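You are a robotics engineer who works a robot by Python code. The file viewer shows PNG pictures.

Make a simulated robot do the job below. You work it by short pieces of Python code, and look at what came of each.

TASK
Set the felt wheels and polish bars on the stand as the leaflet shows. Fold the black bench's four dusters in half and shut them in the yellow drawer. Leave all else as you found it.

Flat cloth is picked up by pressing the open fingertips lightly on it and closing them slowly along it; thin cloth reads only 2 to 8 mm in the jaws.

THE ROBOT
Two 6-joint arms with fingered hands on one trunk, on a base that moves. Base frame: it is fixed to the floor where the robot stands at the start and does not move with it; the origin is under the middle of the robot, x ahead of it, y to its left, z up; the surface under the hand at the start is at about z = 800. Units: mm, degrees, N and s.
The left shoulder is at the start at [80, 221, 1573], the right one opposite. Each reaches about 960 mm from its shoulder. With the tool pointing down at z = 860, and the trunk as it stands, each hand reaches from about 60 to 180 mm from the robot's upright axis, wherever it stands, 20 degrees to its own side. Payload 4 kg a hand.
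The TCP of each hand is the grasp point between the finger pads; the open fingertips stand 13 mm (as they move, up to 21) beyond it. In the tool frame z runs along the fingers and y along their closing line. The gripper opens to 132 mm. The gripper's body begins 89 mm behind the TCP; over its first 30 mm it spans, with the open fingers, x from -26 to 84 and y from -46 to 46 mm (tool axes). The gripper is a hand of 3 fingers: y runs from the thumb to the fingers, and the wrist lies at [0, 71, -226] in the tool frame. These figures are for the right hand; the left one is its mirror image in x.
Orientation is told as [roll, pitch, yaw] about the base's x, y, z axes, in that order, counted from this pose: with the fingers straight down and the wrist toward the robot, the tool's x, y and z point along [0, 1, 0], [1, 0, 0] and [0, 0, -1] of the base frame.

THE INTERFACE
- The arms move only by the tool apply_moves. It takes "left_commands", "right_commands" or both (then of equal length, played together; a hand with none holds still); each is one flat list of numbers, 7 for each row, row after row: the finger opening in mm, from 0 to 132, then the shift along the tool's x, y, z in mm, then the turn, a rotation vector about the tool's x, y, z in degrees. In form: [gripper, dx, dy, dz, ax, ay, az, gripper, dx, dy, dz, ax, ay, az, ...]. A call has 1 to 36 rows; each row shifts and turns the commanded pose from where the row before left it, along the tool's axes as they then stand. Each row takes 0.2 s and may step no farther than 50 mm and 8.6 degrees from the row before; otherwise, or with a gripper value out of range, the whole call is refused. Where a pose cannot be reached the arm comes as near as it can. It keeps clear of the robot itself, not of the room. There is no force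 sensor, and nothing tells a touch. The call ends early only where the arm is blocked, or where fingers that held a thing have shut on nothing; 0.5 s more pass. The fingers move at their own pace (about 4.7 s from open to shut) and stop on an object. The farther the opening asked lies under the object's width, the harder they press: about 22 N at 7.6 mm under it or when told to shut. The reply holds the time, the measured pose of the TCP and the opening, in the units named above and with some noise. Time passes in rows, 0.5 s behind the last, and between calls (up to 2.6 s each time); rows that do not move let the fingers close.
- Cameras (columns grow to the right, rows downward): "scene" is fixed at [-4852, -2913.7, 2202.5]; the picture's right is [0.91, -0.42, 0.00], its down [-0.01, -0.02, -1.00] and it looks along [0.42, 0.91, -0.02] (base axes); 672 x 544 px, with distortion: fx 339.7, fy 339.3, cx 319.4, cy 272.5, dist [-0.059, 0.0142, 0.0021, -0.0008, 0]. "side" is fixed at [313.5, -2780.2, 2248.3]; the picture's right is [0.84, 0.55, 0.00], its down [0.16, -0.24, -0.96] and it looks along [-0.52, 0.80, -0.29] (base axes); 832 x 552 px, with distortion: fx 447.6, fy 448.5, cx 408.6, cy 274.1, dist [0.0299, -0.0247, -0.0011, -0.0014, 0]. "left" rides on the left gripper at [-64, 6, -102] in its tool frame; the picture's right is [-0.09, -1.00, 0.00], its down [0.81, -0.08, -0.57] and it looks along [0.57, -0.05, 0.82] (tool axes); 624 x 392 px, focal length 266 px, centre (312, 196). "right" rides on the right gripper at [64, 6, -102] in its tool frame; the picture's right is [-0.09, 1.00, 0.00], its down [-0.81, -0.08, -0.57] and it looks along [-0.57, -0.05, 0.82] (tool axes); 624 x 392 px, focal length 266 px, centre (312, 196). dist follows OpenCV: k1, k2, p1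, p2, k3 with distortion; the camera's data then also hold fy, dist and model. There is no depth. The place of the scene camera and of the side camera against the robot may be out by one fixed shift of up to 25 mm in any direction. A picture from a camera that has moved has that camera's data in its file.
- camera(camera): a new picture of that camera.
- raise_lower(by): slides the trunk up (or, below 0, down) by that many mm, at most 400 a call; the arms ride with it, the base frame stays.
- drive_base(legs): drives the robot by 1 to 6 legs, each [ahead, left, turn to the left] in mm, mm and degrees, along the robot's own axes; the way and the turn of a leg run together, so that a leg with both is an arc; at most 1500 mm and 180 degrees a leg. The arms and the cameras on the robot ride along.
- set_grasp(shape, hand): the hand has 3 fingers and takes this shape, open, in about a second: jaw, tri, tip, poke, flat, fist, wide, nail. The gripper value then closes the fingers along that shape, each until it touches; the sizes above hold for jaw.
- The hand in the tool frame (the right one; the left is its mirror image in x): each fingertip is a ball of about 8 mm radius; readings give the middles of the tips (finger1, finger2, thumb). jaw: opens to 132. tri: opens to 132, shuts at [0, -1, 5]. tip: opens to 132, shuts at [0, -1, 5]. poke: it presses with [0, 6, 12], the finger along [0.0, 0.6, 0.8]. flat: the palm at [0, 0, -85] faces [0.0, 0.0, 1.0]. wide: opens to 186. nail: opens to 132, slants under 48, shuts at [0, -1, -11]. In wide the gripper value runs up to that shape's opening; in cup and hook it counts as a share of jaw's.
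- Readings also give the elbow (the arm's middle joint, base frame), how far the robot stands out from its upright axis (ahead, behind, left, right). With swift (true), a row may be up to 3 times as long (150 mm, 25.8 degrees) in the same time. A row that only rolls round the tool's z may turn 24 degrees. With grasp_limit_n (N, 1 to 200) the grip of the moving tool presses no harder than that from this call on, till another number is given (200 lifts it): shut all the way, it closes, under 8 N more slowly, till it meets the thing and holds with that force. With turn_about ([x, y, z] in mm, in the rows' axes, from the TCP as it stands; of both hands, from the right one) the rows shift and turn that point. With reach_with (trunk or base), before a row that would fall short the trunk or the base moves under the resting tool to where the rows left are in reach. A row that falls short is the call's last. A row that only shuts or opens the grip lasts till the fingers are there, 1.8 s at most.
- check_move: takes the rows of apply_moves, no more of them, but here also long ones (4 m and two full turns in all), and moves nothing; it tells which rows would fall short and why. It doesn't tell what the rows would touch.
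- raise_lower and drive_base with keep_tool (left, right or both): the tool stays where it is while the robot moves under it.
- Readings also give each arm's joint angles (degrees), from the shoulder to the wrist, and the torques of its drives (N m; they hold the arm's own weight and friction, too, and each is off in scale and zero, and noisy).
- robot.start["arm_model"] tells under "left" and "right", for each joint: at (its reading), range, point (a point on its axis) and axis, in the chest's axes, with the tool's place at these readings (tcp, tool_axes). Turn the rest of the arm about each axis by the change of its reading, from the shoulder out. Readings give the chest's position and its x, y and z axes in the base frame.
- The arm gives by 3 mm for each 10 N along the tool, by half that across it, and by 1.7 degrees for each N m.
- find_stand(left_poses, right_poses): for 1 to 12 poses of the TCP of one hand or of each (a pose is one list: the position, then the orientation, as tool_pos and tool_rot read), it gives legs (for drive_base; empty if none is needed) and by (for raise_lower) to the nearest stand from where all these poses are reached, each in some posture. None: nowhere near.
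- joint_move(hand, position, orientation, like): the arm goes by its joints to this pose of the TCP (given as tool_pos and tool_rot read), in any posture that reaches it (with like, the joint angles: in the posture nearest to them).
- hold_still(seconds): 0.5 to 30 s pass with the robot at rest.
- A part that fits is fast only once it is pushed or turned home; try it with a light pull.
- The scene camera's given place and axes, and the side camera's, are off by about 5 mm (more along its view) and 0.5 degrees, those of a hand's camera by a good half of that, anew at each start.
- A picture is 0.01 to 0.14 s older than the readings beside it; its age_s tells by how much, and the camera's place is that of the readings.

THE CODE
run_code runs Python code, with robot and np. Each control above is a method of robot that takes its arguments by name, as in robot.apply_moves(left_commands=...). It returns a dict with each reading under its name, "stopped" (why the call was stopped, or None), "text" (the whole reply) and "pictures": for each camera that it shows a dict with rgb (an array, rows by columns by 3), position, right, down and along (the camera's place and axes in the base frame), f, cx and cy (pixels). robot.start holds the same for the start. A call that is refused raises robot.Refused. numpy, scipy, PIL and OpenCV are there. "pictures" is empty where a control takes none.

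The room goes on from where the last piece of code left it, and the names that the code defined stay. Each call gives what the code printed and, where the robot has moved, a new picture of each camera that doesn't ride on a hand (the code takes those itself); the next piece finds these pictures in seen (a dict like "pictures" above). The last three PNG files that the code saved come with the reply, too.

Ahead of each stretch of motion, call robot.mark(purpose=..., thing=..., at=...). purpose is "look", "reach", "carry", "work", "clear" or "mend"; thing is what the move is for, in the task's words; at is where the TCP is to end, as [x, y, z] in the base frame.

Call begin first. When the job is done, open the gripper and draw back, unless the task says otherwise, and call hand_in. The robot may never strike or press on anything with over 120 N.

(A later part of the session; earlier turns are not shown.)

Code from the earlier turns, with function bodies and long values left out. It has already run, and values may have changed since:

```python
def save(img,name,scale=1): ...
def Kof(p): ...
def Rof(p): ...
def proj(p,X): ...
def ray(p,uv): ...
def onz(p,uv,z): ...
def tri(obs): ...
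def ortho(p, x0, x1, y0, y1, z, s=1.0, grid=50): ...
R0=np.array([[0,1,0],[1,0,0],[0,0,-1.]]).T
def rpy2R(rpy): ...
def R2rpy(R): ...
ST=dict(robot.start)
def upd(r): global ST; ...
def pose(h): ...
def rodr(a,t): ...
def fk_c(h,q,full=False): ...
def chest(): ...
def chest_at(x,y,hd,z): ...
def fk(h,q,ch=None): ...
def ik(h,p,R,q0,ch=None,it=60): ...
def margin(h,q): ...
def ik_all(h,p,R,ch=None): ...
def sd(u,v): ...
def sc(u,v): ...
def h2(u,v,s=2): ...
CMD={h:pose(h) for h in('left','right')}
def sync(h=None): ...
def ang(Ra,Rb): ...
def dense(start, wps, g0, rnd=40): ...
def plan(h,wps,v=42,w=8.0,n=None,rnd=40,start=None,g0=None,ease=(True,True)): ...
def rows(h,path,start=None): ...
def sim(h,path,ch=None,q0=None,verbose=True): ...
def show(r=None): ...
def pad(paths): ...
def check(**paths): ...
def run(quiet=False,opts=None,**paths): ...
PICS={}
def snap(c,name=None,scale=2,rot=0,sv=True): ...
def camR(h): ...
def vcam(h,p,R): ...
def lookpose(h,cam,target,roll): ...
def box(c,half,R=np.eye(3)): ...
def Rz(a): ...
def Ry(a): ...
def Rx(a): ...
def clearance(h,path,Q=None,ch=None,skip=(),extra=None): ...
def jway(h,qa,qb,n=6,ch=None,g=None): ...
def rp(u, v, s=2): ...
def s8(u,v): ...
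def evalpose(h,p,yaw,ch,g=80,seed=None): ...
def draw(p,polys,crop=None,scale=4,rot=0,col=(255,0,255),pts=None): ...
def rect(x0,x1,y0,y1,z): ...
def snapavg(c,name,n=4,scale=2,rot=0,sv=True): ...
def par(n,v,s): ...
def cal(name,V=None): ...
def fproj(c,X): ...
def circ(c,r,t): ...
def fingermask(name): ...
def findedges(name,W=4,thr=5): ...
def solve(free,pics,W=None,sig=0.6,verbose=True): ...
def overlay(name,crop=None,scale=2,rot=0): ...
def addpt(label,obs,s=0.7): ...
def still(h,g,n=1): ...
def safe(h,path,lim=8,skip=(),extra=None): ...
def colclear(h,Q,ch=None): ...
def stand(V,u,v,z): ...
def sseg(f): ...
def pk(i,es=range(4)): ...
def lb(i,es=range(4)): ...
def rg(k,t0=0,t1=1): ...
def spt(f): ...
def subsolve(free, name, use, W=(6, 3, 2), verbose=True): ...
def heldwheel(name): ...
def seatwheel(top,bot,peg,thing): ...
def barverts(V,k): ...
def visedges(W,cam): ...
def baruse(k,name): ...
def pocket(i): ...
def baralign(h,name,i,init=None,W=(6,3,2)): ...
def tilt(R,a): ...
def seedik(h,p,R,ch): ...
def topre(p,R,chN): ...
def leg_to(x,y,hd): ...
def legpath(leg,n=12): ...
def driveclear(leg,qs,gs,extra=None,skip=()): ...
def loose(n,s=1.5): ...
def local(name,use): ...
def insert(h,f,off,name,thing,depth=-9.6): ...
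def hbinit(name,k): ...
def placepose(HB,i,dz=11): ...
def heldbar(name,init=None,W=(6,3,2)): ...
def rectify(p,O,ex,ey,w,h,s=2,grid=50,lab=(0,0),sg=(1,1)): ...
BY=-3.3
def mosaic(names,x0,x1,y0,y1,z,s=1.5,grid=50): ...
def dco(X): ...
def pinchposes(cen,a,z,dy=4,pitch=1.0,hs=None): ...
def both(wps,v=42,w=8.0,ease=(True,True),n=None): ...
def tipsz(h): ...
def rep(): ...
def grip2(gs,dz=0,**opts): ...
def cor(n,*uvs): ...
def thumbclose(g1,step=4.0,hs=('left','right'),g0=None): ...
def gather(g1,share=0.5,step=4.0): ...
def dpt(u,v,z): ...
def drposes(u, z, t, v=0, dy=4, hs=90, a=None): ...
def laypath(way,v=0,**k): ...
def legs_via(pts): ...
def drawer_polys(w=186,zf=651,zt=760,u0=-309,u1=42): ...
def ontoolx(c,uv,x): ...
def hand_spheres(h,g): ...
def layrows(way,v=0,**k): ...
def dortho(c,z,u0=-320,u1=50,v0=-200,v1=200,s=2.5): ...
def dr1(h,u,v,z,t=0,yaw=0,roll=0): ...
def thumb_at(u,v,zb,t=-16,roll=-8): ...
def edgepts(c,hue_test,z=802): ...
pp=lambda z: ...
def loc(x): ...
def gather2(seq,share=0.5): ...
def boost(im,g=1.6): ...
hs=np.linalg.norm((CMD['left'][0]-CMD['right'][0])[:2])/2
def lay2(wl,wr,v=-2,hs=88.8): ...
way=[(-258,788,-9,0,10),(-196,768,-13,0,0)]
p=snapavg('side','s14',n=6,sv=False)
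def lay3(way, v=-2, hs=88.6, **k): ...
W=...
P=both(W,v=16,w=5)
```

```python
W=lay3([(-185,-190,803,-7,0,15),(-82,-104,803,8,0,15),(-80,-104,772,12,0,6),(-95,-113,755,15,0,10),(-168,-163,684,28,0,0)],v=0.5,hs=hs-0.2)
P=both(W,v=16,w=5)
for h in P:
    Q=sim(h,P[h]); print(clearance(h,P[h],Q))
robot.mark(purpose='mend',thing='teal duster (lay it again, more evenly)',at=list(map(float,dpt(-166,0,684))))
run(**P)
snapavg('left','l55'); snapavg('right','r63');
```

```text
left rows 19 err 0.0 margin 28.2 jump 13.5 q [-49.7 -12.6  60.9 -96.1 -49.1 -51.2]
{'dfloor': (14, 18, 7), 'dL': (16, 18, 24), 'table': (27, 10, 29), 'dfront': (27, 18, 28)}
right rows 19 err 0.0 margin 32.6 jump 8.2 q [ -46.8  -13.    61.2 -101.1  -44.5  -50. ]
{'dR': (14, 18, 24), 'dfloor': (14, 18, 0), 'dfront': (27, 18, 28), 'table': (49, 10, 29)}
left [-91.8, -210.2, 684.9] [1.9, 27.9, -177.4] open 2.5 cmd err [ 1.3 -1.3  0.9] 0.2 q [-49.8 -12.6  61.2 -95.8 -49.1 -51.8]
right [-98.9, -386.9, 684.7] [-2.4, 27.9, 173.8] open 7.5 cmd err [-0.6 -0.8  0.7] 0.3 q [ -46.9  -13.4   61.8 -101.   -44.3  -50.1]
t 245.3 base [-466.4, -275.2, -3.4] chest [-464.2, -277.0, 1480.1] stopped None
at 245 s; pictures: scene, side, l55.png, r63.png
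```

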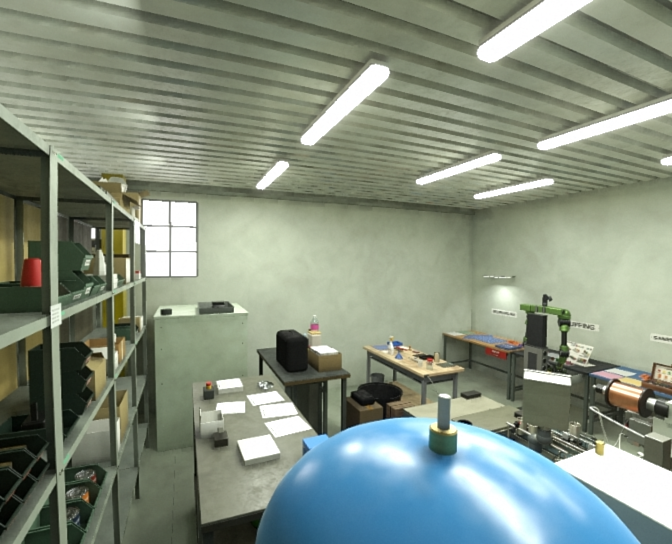

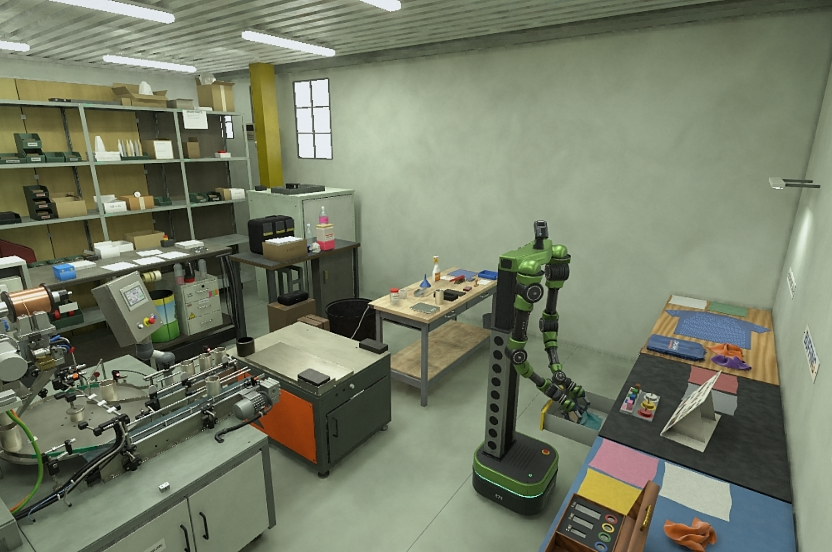

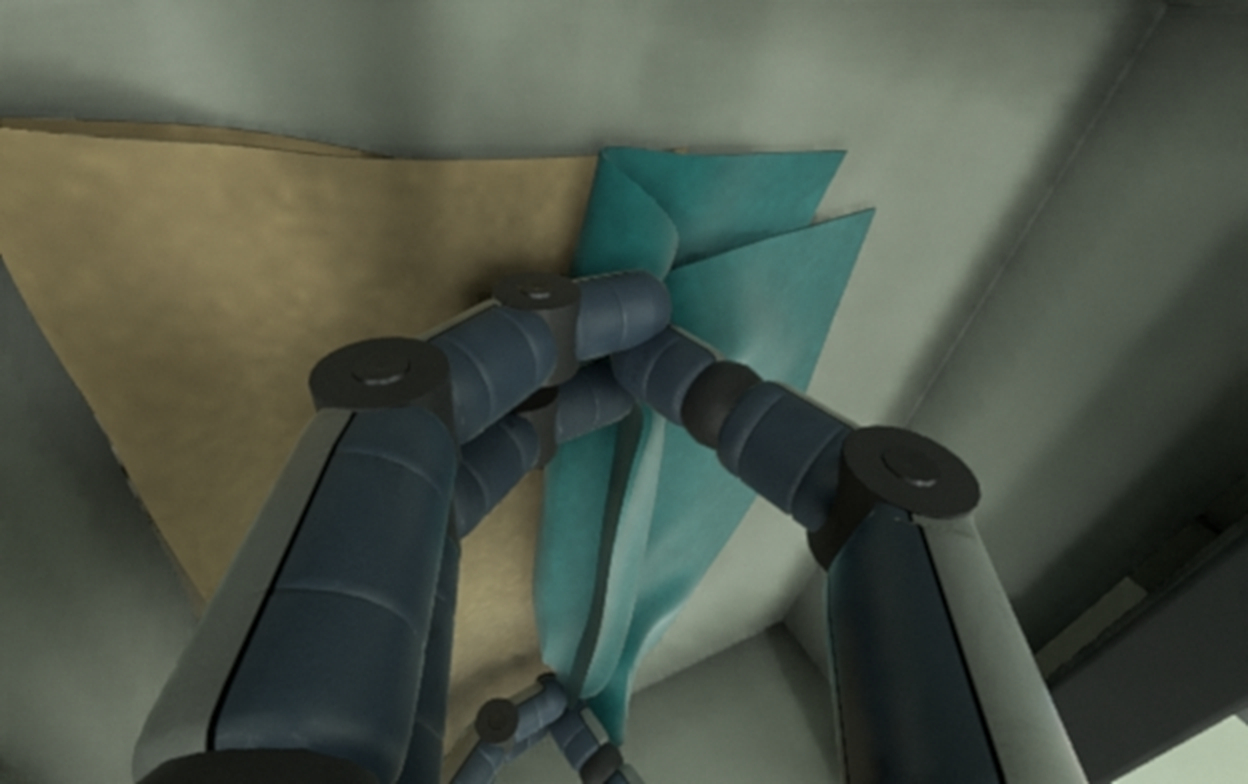

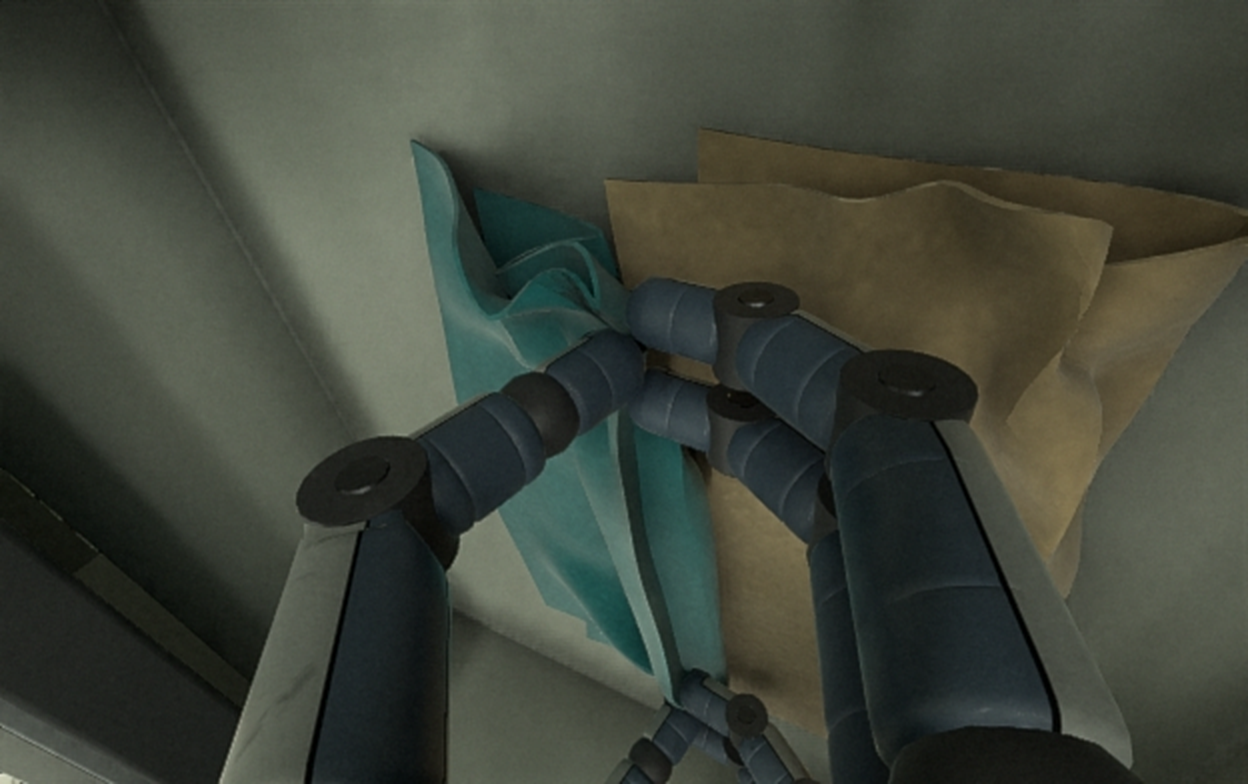

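```python
cl_,cr_=cal('l55'),cal('r63')
for nm,a_,b_ in[('L top',(875,208),(546,604)),('L bottom',(846,150),(587,637))]:
    X,e=tri([(cl_,h2(*a_)),(cr_,h2(*b_))]); print(nm,dco(X),e)
for z in(655,660): print(z,'R top',dco(onz(cr_,h2(412,141),z)),'R bottom',dco(onz(cr_,h2(474,189),z)))
print('tan',dco(onz(cr_,h2(701,128),654)),dco(onz(cr_,h2(606,180),655)))
save(np.vstack([dortho(cl_,656,-240,-30,-170,170,3),dortho(cr_,656,-240,-30,-170,170,3)]),'m.png')
save(boost(PICS['r63']['rgb'][55:200,190:350]),'c.png',6)
```

```text
L top [-64.4 111.3 654. ] [array([0.3, 0.1]), array([ 0.2, -0.1])]
L bottom [-89.2 127.2 654.9] [array([0.6, 0.1]), array([ 0.3, -0.1])]
655 R top [ -84.9 -131.8  655. ] R bottom [-102.8 -118.7  655. ]
660 R top [ -90.6 -132.8  660. ] R bottom [-107.8 -120.3  660. ]
tan [-170.5 -131.3  654. ] [-146.  -121.1  655. ]
at 245 s; pictures: m.png, c.png
```

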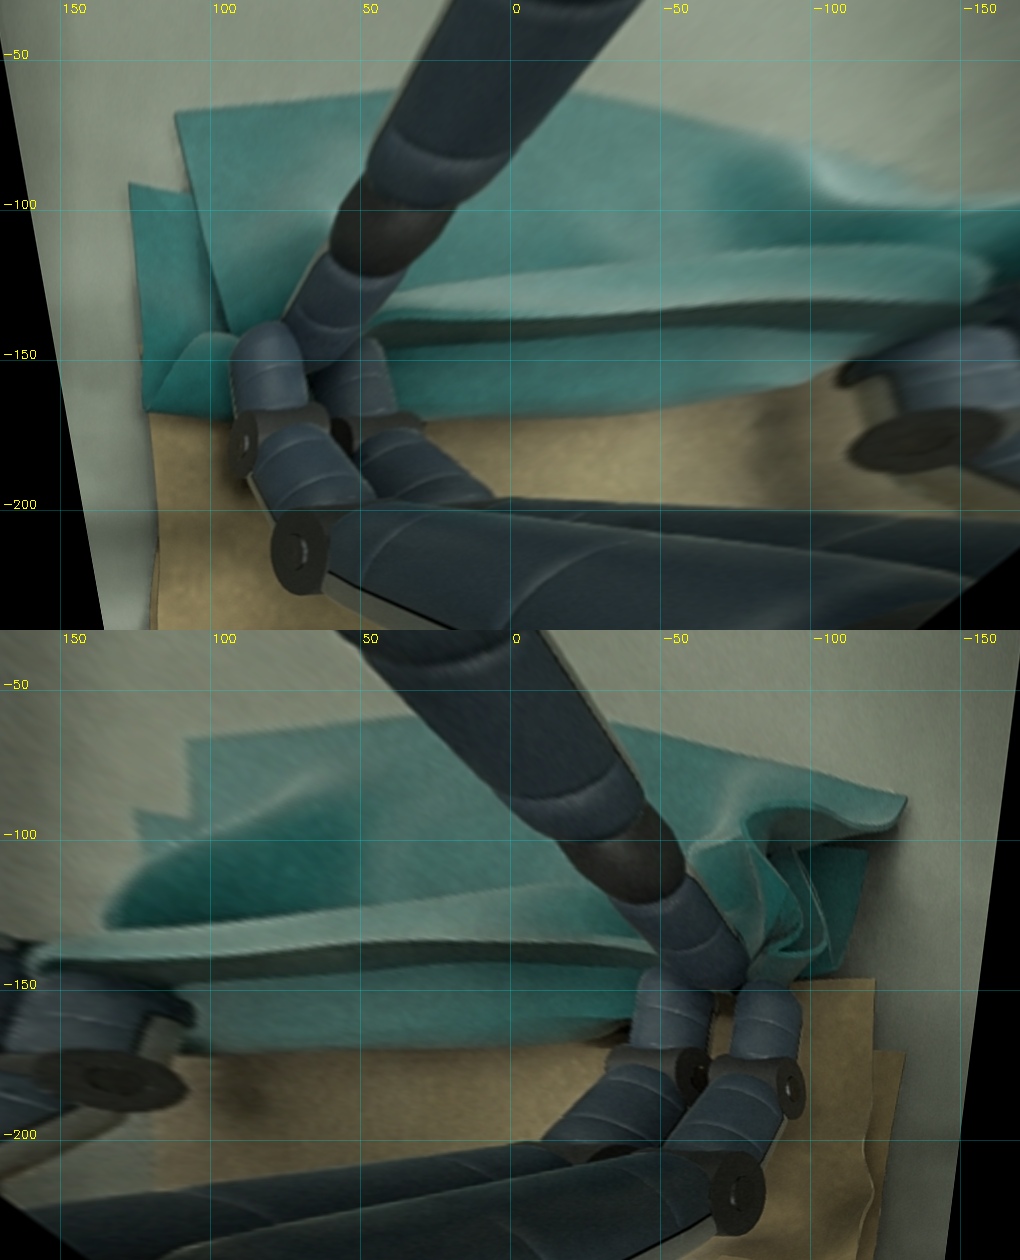

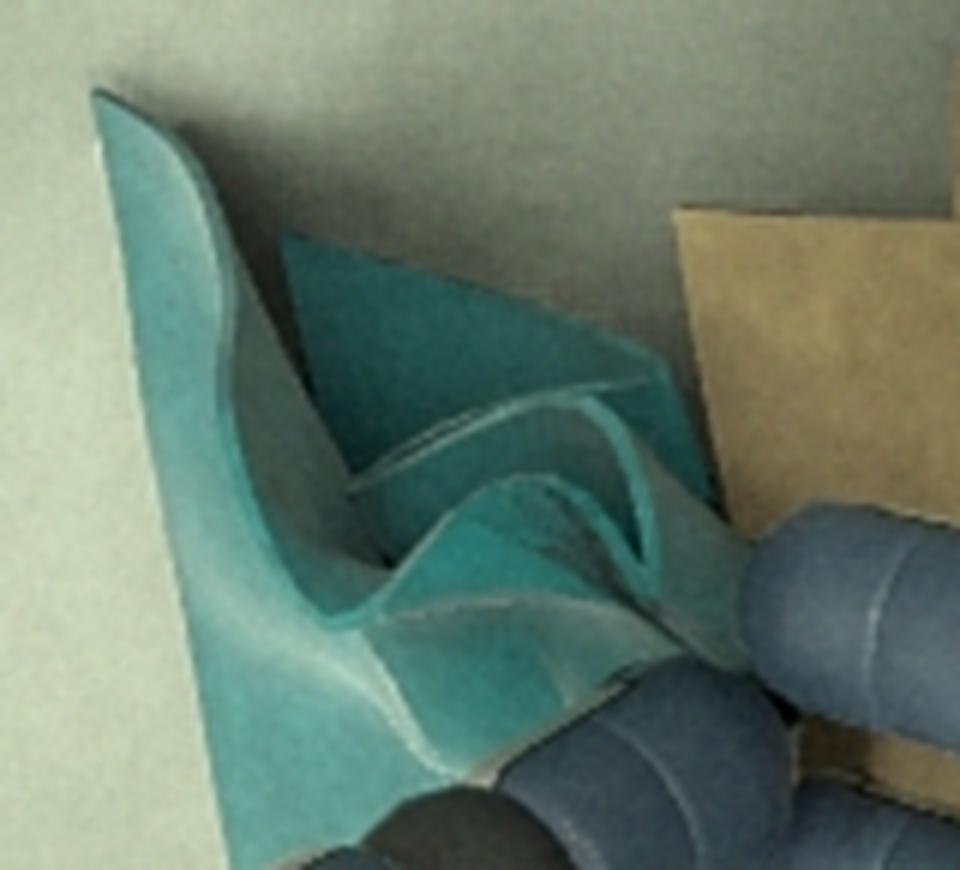

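```python
W=lay3([(-172,-186,694,22,0,8),(-184,-206,686,18,0,0)],v=0.5,hs=hs-0.2)
P=both(W,v=9,w=4)
for h in P:
    Q=sim(h,P[h]); print(clearance(h,P[h],Q))
print([round(np.linalg.norm(a_[0]-b_[0]),1) for a_,b_ in zip(P['left'],P['right'])])
run(**P)
snapavg('left','l56'); snapavg('right','r64'); save(boost(PICS['r64']['rgb'][55:200,170:350]),'c.png',6)
```

```text
left rows 7 err 0.0 margin 49.0 jump 3.7 q [-41.6 -17.   71.  -86.1 -31.2 -70.8]
{'dfloor': (15, 0, 7), 'dL': (16, 0, 24), 'dfront': (31, 0, 28)}
right rows 7 err 0.0 margin 50.6 jump 6.3 q [-53.5 -15.4  69.8 -74.4 -52.  -66.1]
{'dfloor': (15, 0, 0), 'dR': (16, 0, 24), 'dfront': (28, 6, 23)}
[np.float64(177.1), np.float64(177.0), np.float64(177.1), np.float64(177.2), np.float64(177.2), np.float64(177.2), np.float64(177.2)]
left [-107.9, -210.0, 686.1] [1.2, 18.1, 173.8] open 2.5 cmd err [ 1.2 -1.4  0.1] 0.2 q [-42.  -16.9  70.9 -86.1 -31.7 -70.7]
right [-141.6, -383.8, 686.9] [-1.2, 17.9, 165.3] open 7.5 cmd err [-0.4 -0.9  0.9] 0.1 q [-53.7 -15.7  70.3 -74.  -52.3 -66.4]
t 247.2 base [-466.4, -275.2, -3.4] chest [-464.1, -276.9, 1480.1] stopped None
at 247 s; pictures: scene, side, l56.png, r64.png, c.png
```

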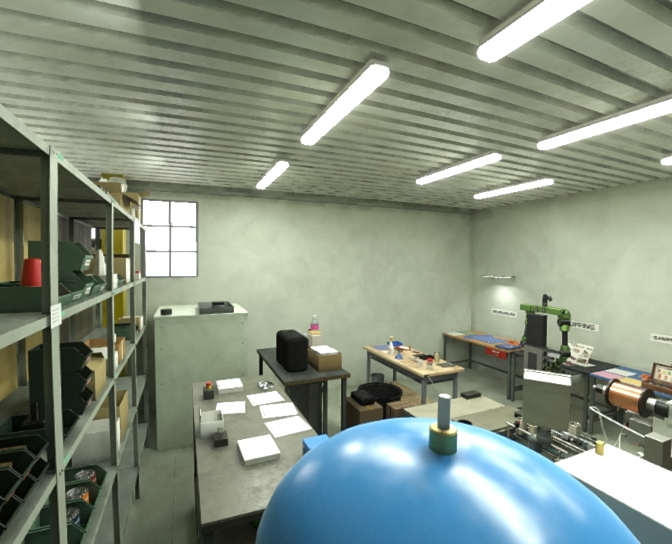

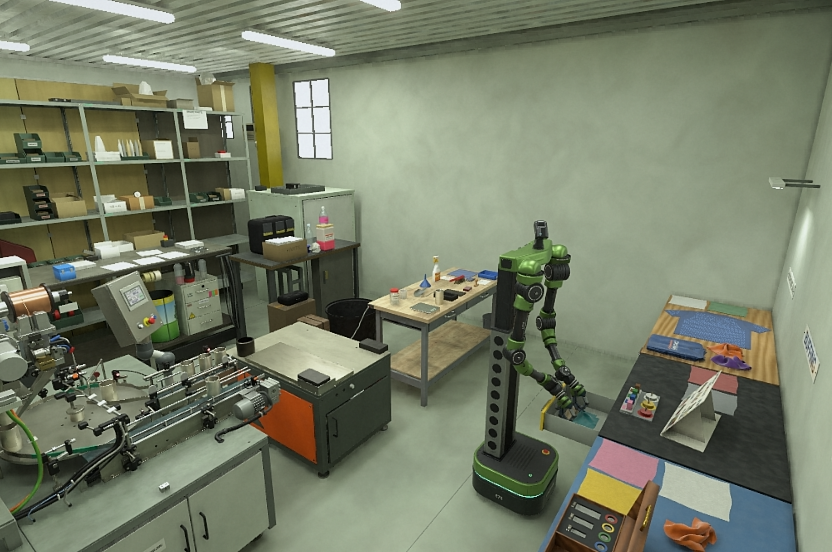

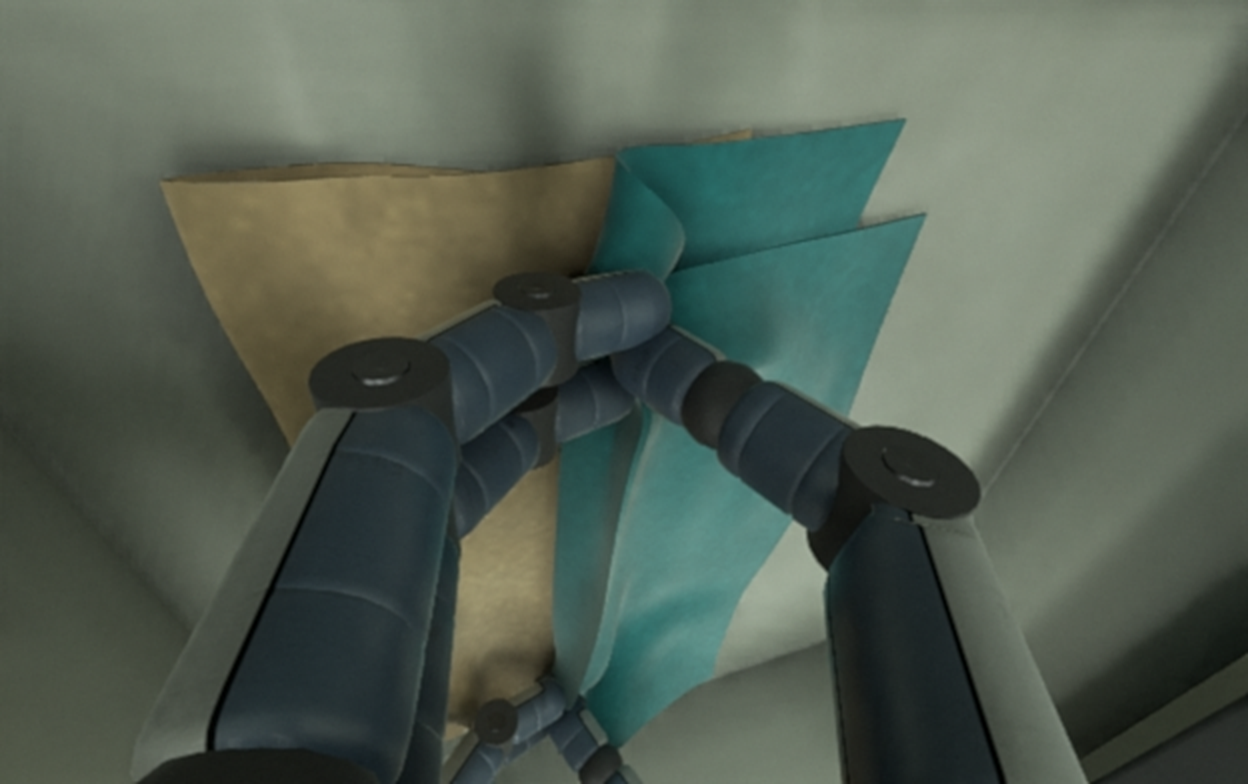

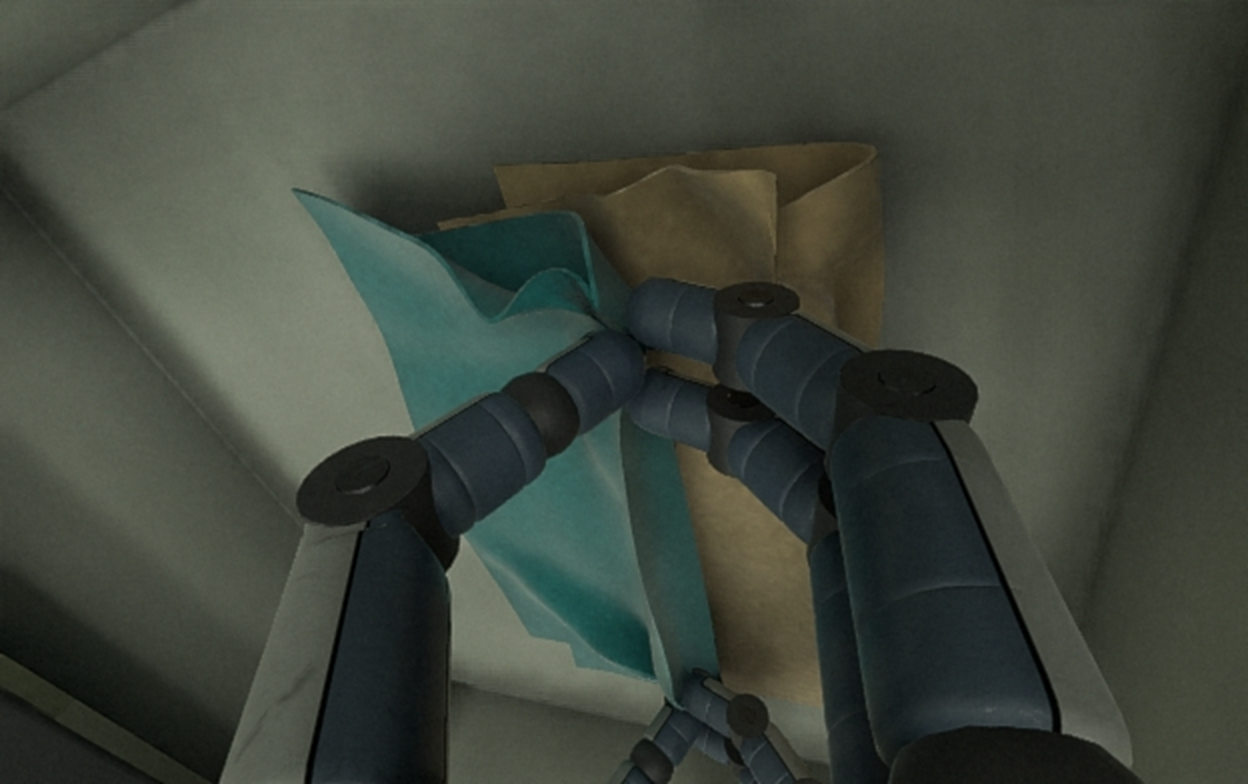

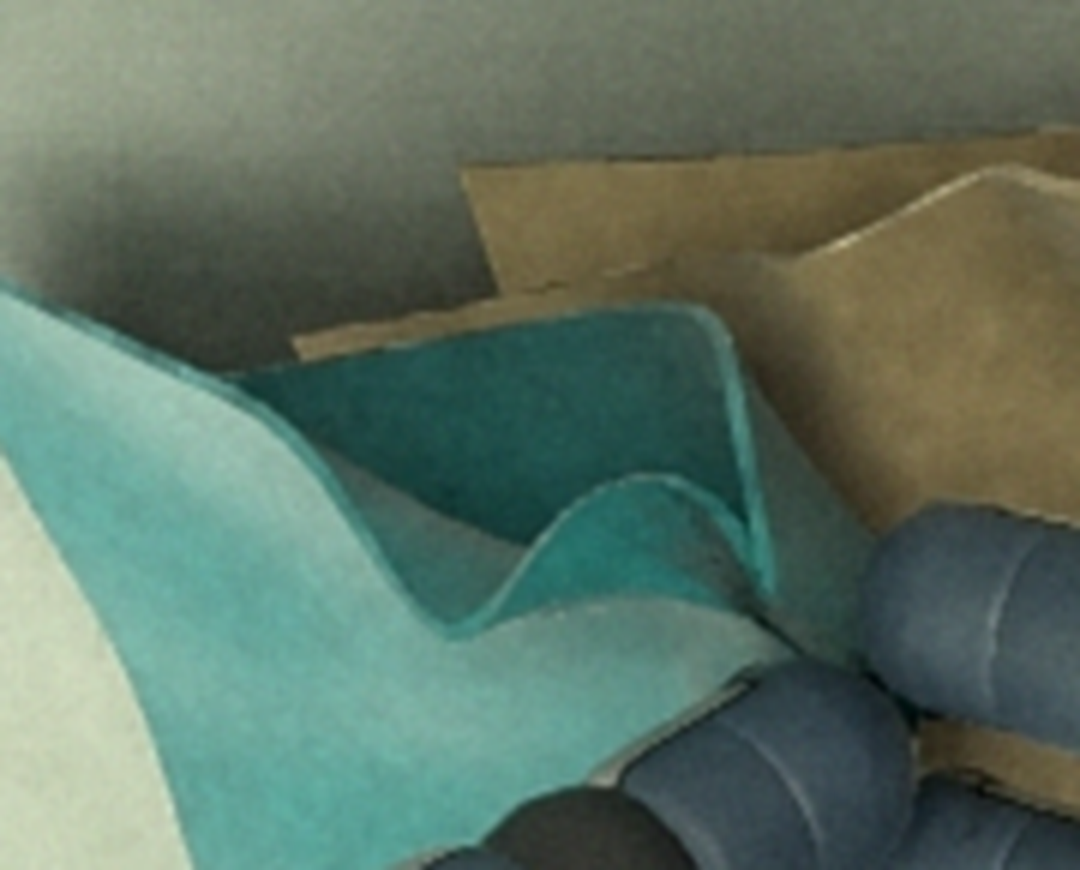

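```python
cl_,cr_=cal('l56'),cal('r64')
for nm,a_,b_ in[('L top',(926,213),(532,636)),('L bottom',(906,119),(575,667)),('R top',(715,677),(292,188))]:
    X,e=tri([(cl_,h2(*a_)),(cr_,h2(*b_))]); print(nm,dco(X),e)
print('R bottom edge',dco(onz(cr_,h2(415,235),657)),dco(onz(cr_,h2(570,212),662)))
save(np.vstack([dortho(cl_,656,-260,-50,-170,170,3),dortho(cr_,656,-260,-50,-170,170,3)]),'m.png')
```

```text
L top [-81.6 100.1 654.8] [array([-0.3, -0.1]), array([-0.1,  0.1])]
L bottom [-99.9 125.4 655. ] [array([0.9, 0.2]), array([ 0.4, -0.2])]
R top [-118.4 -141.   670. ] [array([-0.7, -0.4]), array([-1.5,  0.4])]
R bottom edge [-138.7 -119.8  657. ] [-191.3 -118.2  662. ]
at 247 s; pictures: m.png
```

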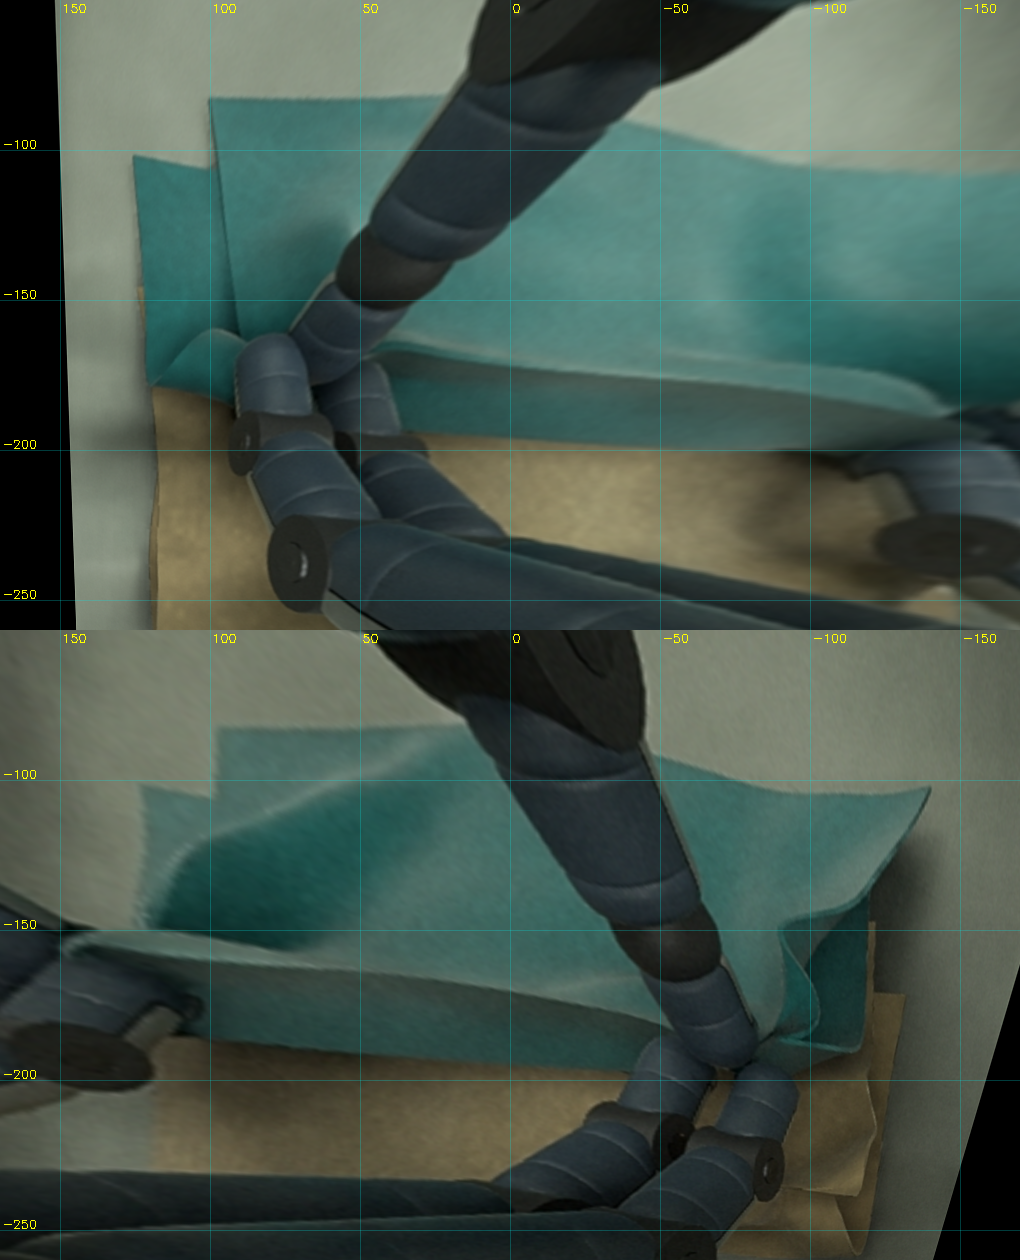

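```python
def rows3(way,**k):
    o=lay3([w+(0,) for w in way],**k); return {h:[x[:3] for x in o[h]] for h in o}
P=rows3([(-188,-210,683,18,0),(-191,-213,682,18,8),(-194,-216,683,18,16),(-197,-219,686,17,23),(-201,-222,691,16,28),(-204,-224,702,15,31),(-204,-222,720,12,34),(-200,-214,745,9,37),(-190,-198,775,5,40),(-178,-182,803,2,43),(-168,-170,820,0,46)],v=0.5,hs=hs-0.2)
for h in P:
    Q=sim(h,P[h]); print(clearance(h,P[h],Q))
robot.mark(purpose='clear',thing='teal duster',at=list(map(float,dpt(-169,0,820))))
run(**P)
snapavg('left','l57'); snapavg('right','r65');
save(np.vstack([dortho(cal('l57'),658,-280,-50,-170,170,3),dortho(cal('r65'),658,-280,-50,-170,170,3)]),'m.png')
```

```text
left rows 11 err 0.0 margin 37.5 jump 13.2 q [ -32.   -18.2  103.4  -27.4  -54.2 -134.5]
{'dfloor': (11, 2, 7), 'dL': (14, 1, 24), 'dfront': (38, 3, 23)}
right rows 11 err 0.0 margin 39.5 jump 17.4 q [ -32.7  -18.2  103.4  -28.3  -54.9 -132.5]
{'dfloor': (11, 2, 0), 'dfront': (17, 2, 23), 'dR': (24, 1, 24)}
left [-92.1, -210.1, 819.6] [-0.2, 0.0, 179.9] open 45.4 cmd err [ 1.  -1.2 -0.4] 0.3 q [ -32.2  -18.2  103.4  -27.6  -54.2 -134.4]
right [-105.6, -387.2, 820.8] [-0.2, 0.1, 171.9] open 45.2 cmd err [-0.3 -1.5  0.8] 0.3 q [ -32.7  -18.7  103.9  -28.4  -54.8 -132.4]
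t 250.0 base [-466.4, -275.2, -3.4] chest [-463.8, -277.0, 1480.1] stopped None
at 250 s; pictures: scene, side, l57.png, r65.png, m.png
```

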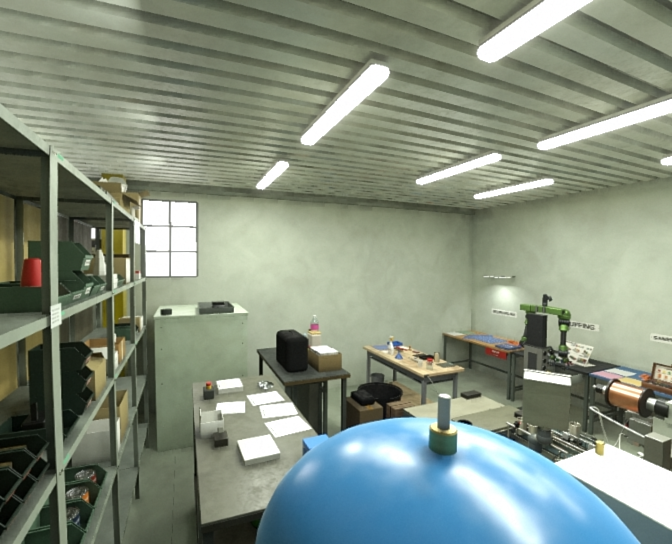

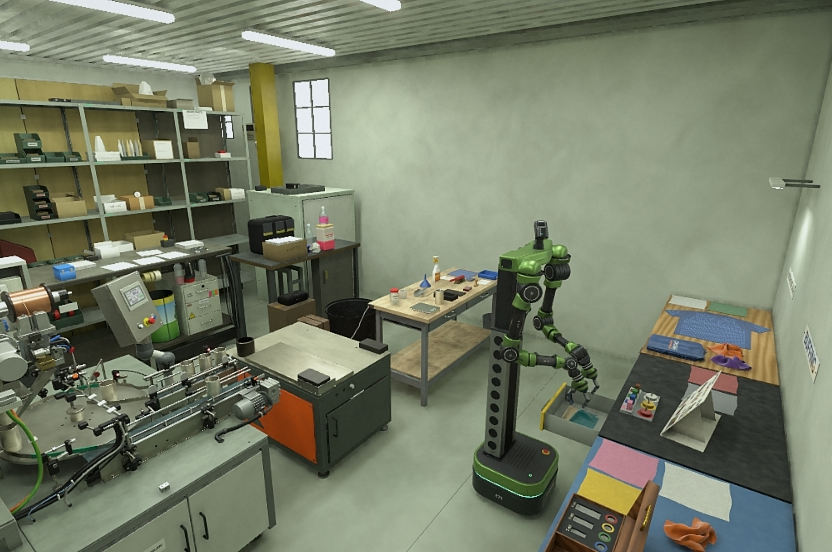

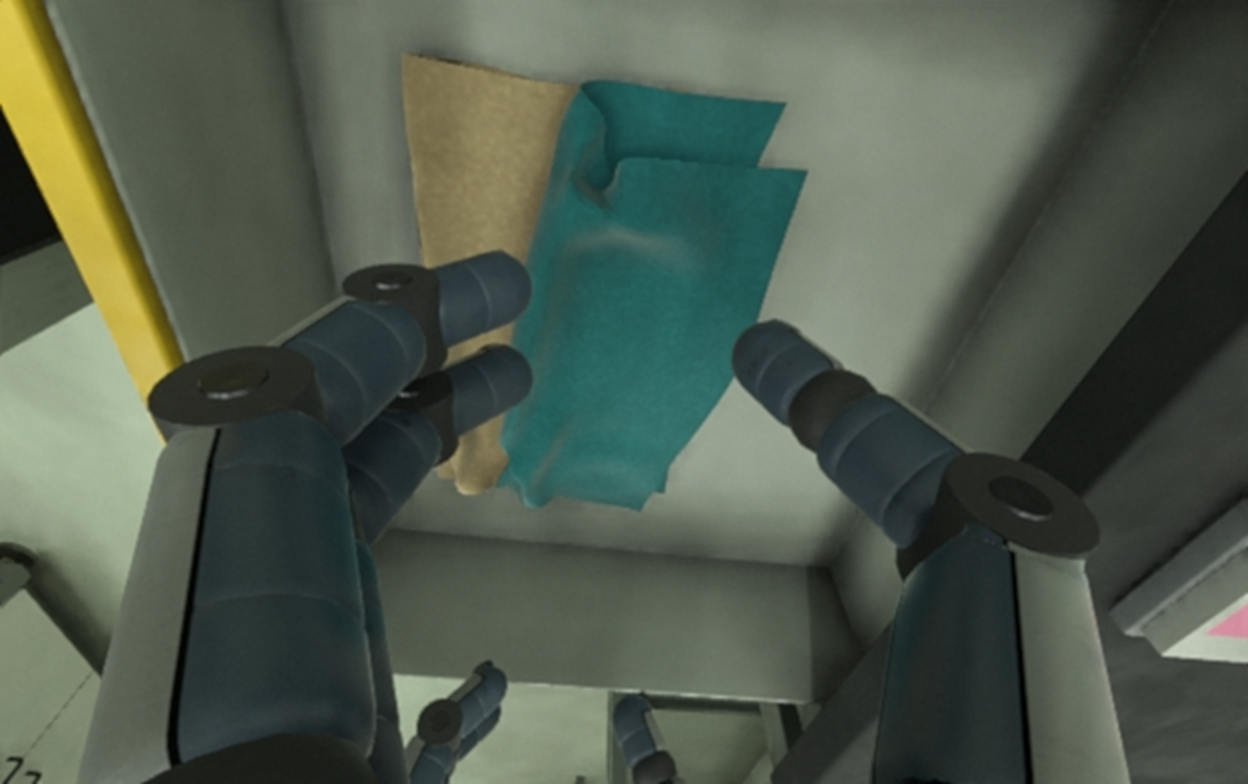

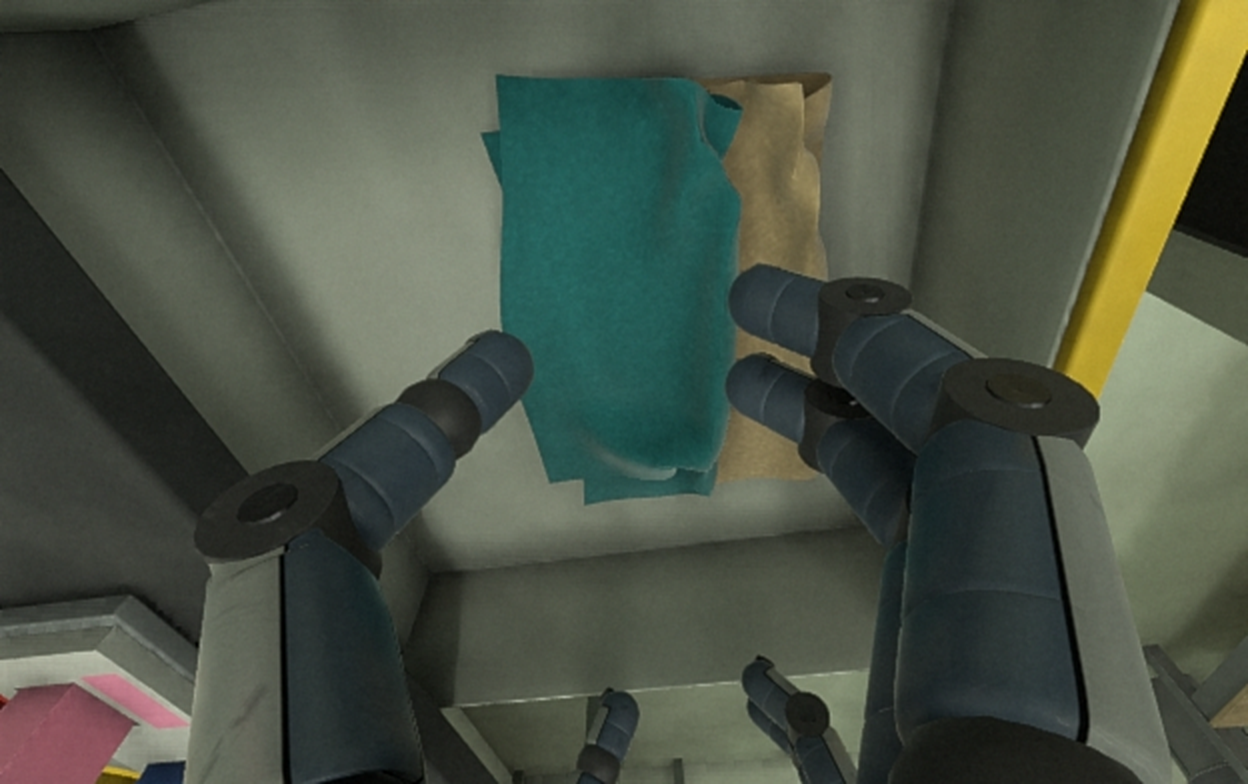

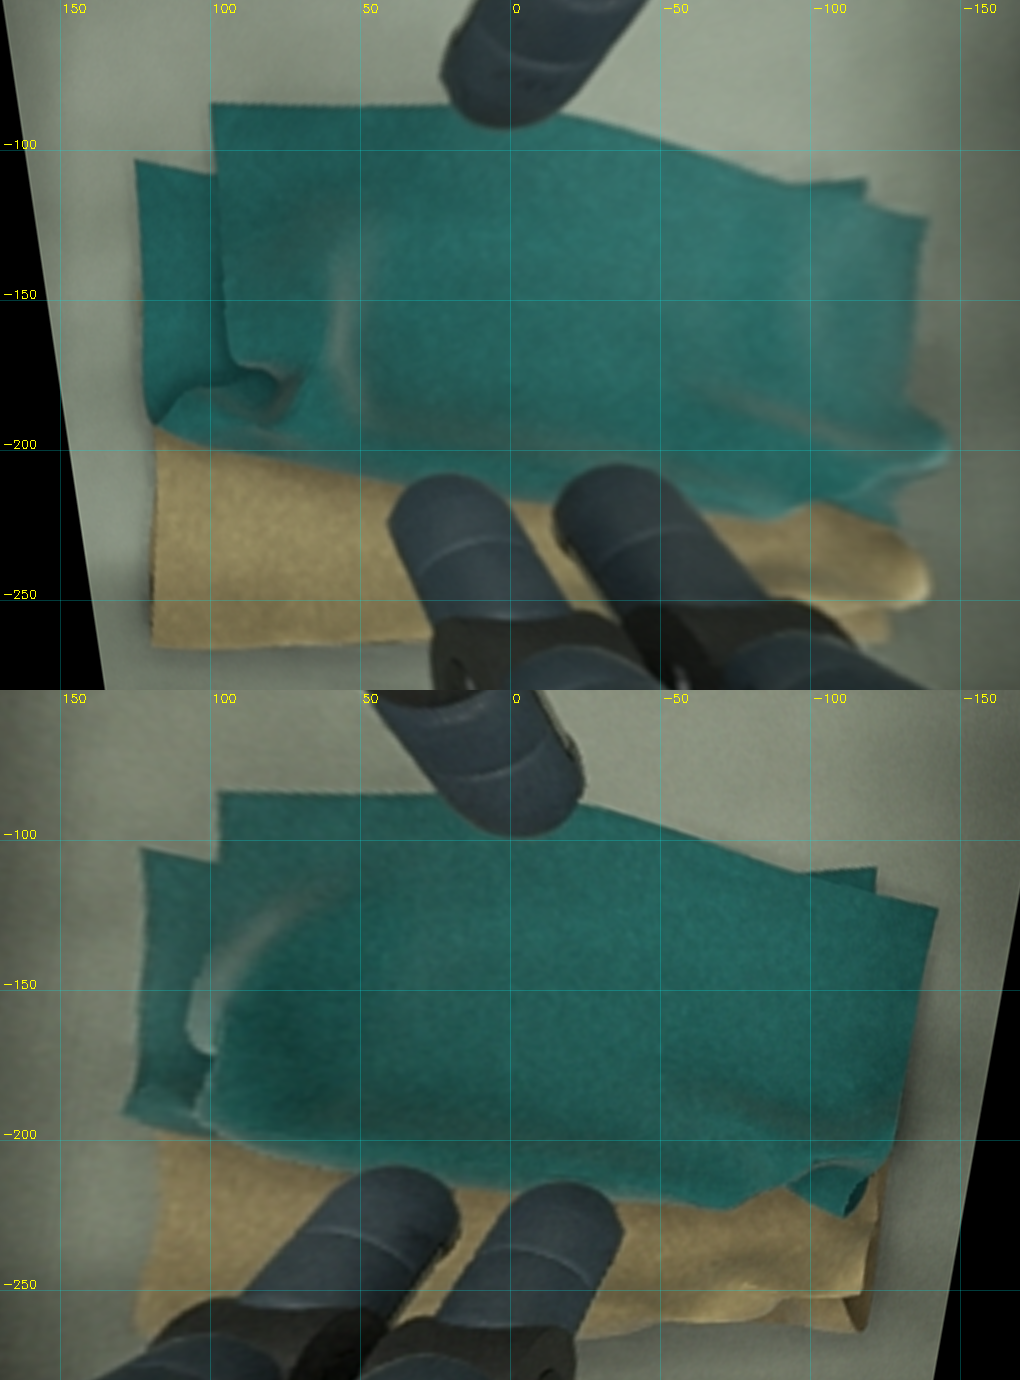

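```python
THL=np.array(ST['left_fingertips'][2]); print(THL)
def thumbL(u,v,zb,t=-22,roll=6):
    R=Rz(BY)@Rx(roll)@Ry(-t)@Rz(184)@R0
    return dpt(u,v,zb+8)-R@THL,R
p,R=thumbL(-91,70,654.5); print(R[:,2],[dco(p+R@np.array(x))-[0,0,8] for x in ST['left_fingertips']])
path=plan('left',[(*thumbL(-95,70,690),46,15),(*thumbL(-91,70,660),46,0)],v=30,w=7)
path+=[(*thumbL(-91,70,654.8),46)]+[(*thumbL(-91-k*2.0,70+k*4.2,654.8),46) for k in range(1,7)]
Q=sim('left',path); print(clearance('left',path,Q))
print('wrist gap',min(np.linalg.norm(a_[0]+a_[1]@[0,71,-226]-(CMD['right'][0]+CMD['right'][1]@np.array(x))) for a_ in path for x in([0,71,-226],[0,0,-112],[0,30,-177],[0,40,-40])))
robot.mark(purpose='mend',thing='teal duster (even up the fold)',at=list(map(float,path[-1][0])))
run(left=path,quiet=True); rep()
snapavg('left','l58'); snapavg('right','r66');
save(dortho(cal('r66'),658,-280,-50,-170,170,3),'m.png')
```

```text
[ -0.3 -31.9   3.6]
[-0.4  0.1 -0.9] [array([-150.2,   75.1,  677.8]), array([-147.5,   51.1,  673.9]), array([-91. ,  70. , 654.5])]
left rows 13 err 0.0 margin 31.4 jump 14.1 q [ -24.8   10.1   49.4  -20.4  -48.3 -140.4]
{'dfloor': (0, 6, 14), 'table': (15, 5, 21), 'dL': (28, 12, 24)}
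wrist gap 141.82272091154206
left z 679.6 err [ 3.9 -3.3  1.9] open 45.4 tips [[-12.2, 30.8, 4.8], [12.2, 29.5, 5.1], [0.5, -31.3, 4.1]] bottoms [679.6 675.7 656.7] tq [6.34, 2.53]
right z 820.6 err [-0.4 -1.9  0.6] open 45.2 tips [[11.5, 30.8, 5.1], [-11.9, 31.4, 4.5], [0.3, -31.6, 4.0]] bottoms [807.4 808.1 808.7] tq [2.69, 7.03]
at 253 s; pictures: scene, side, l58.png, r66.png, m.png
```

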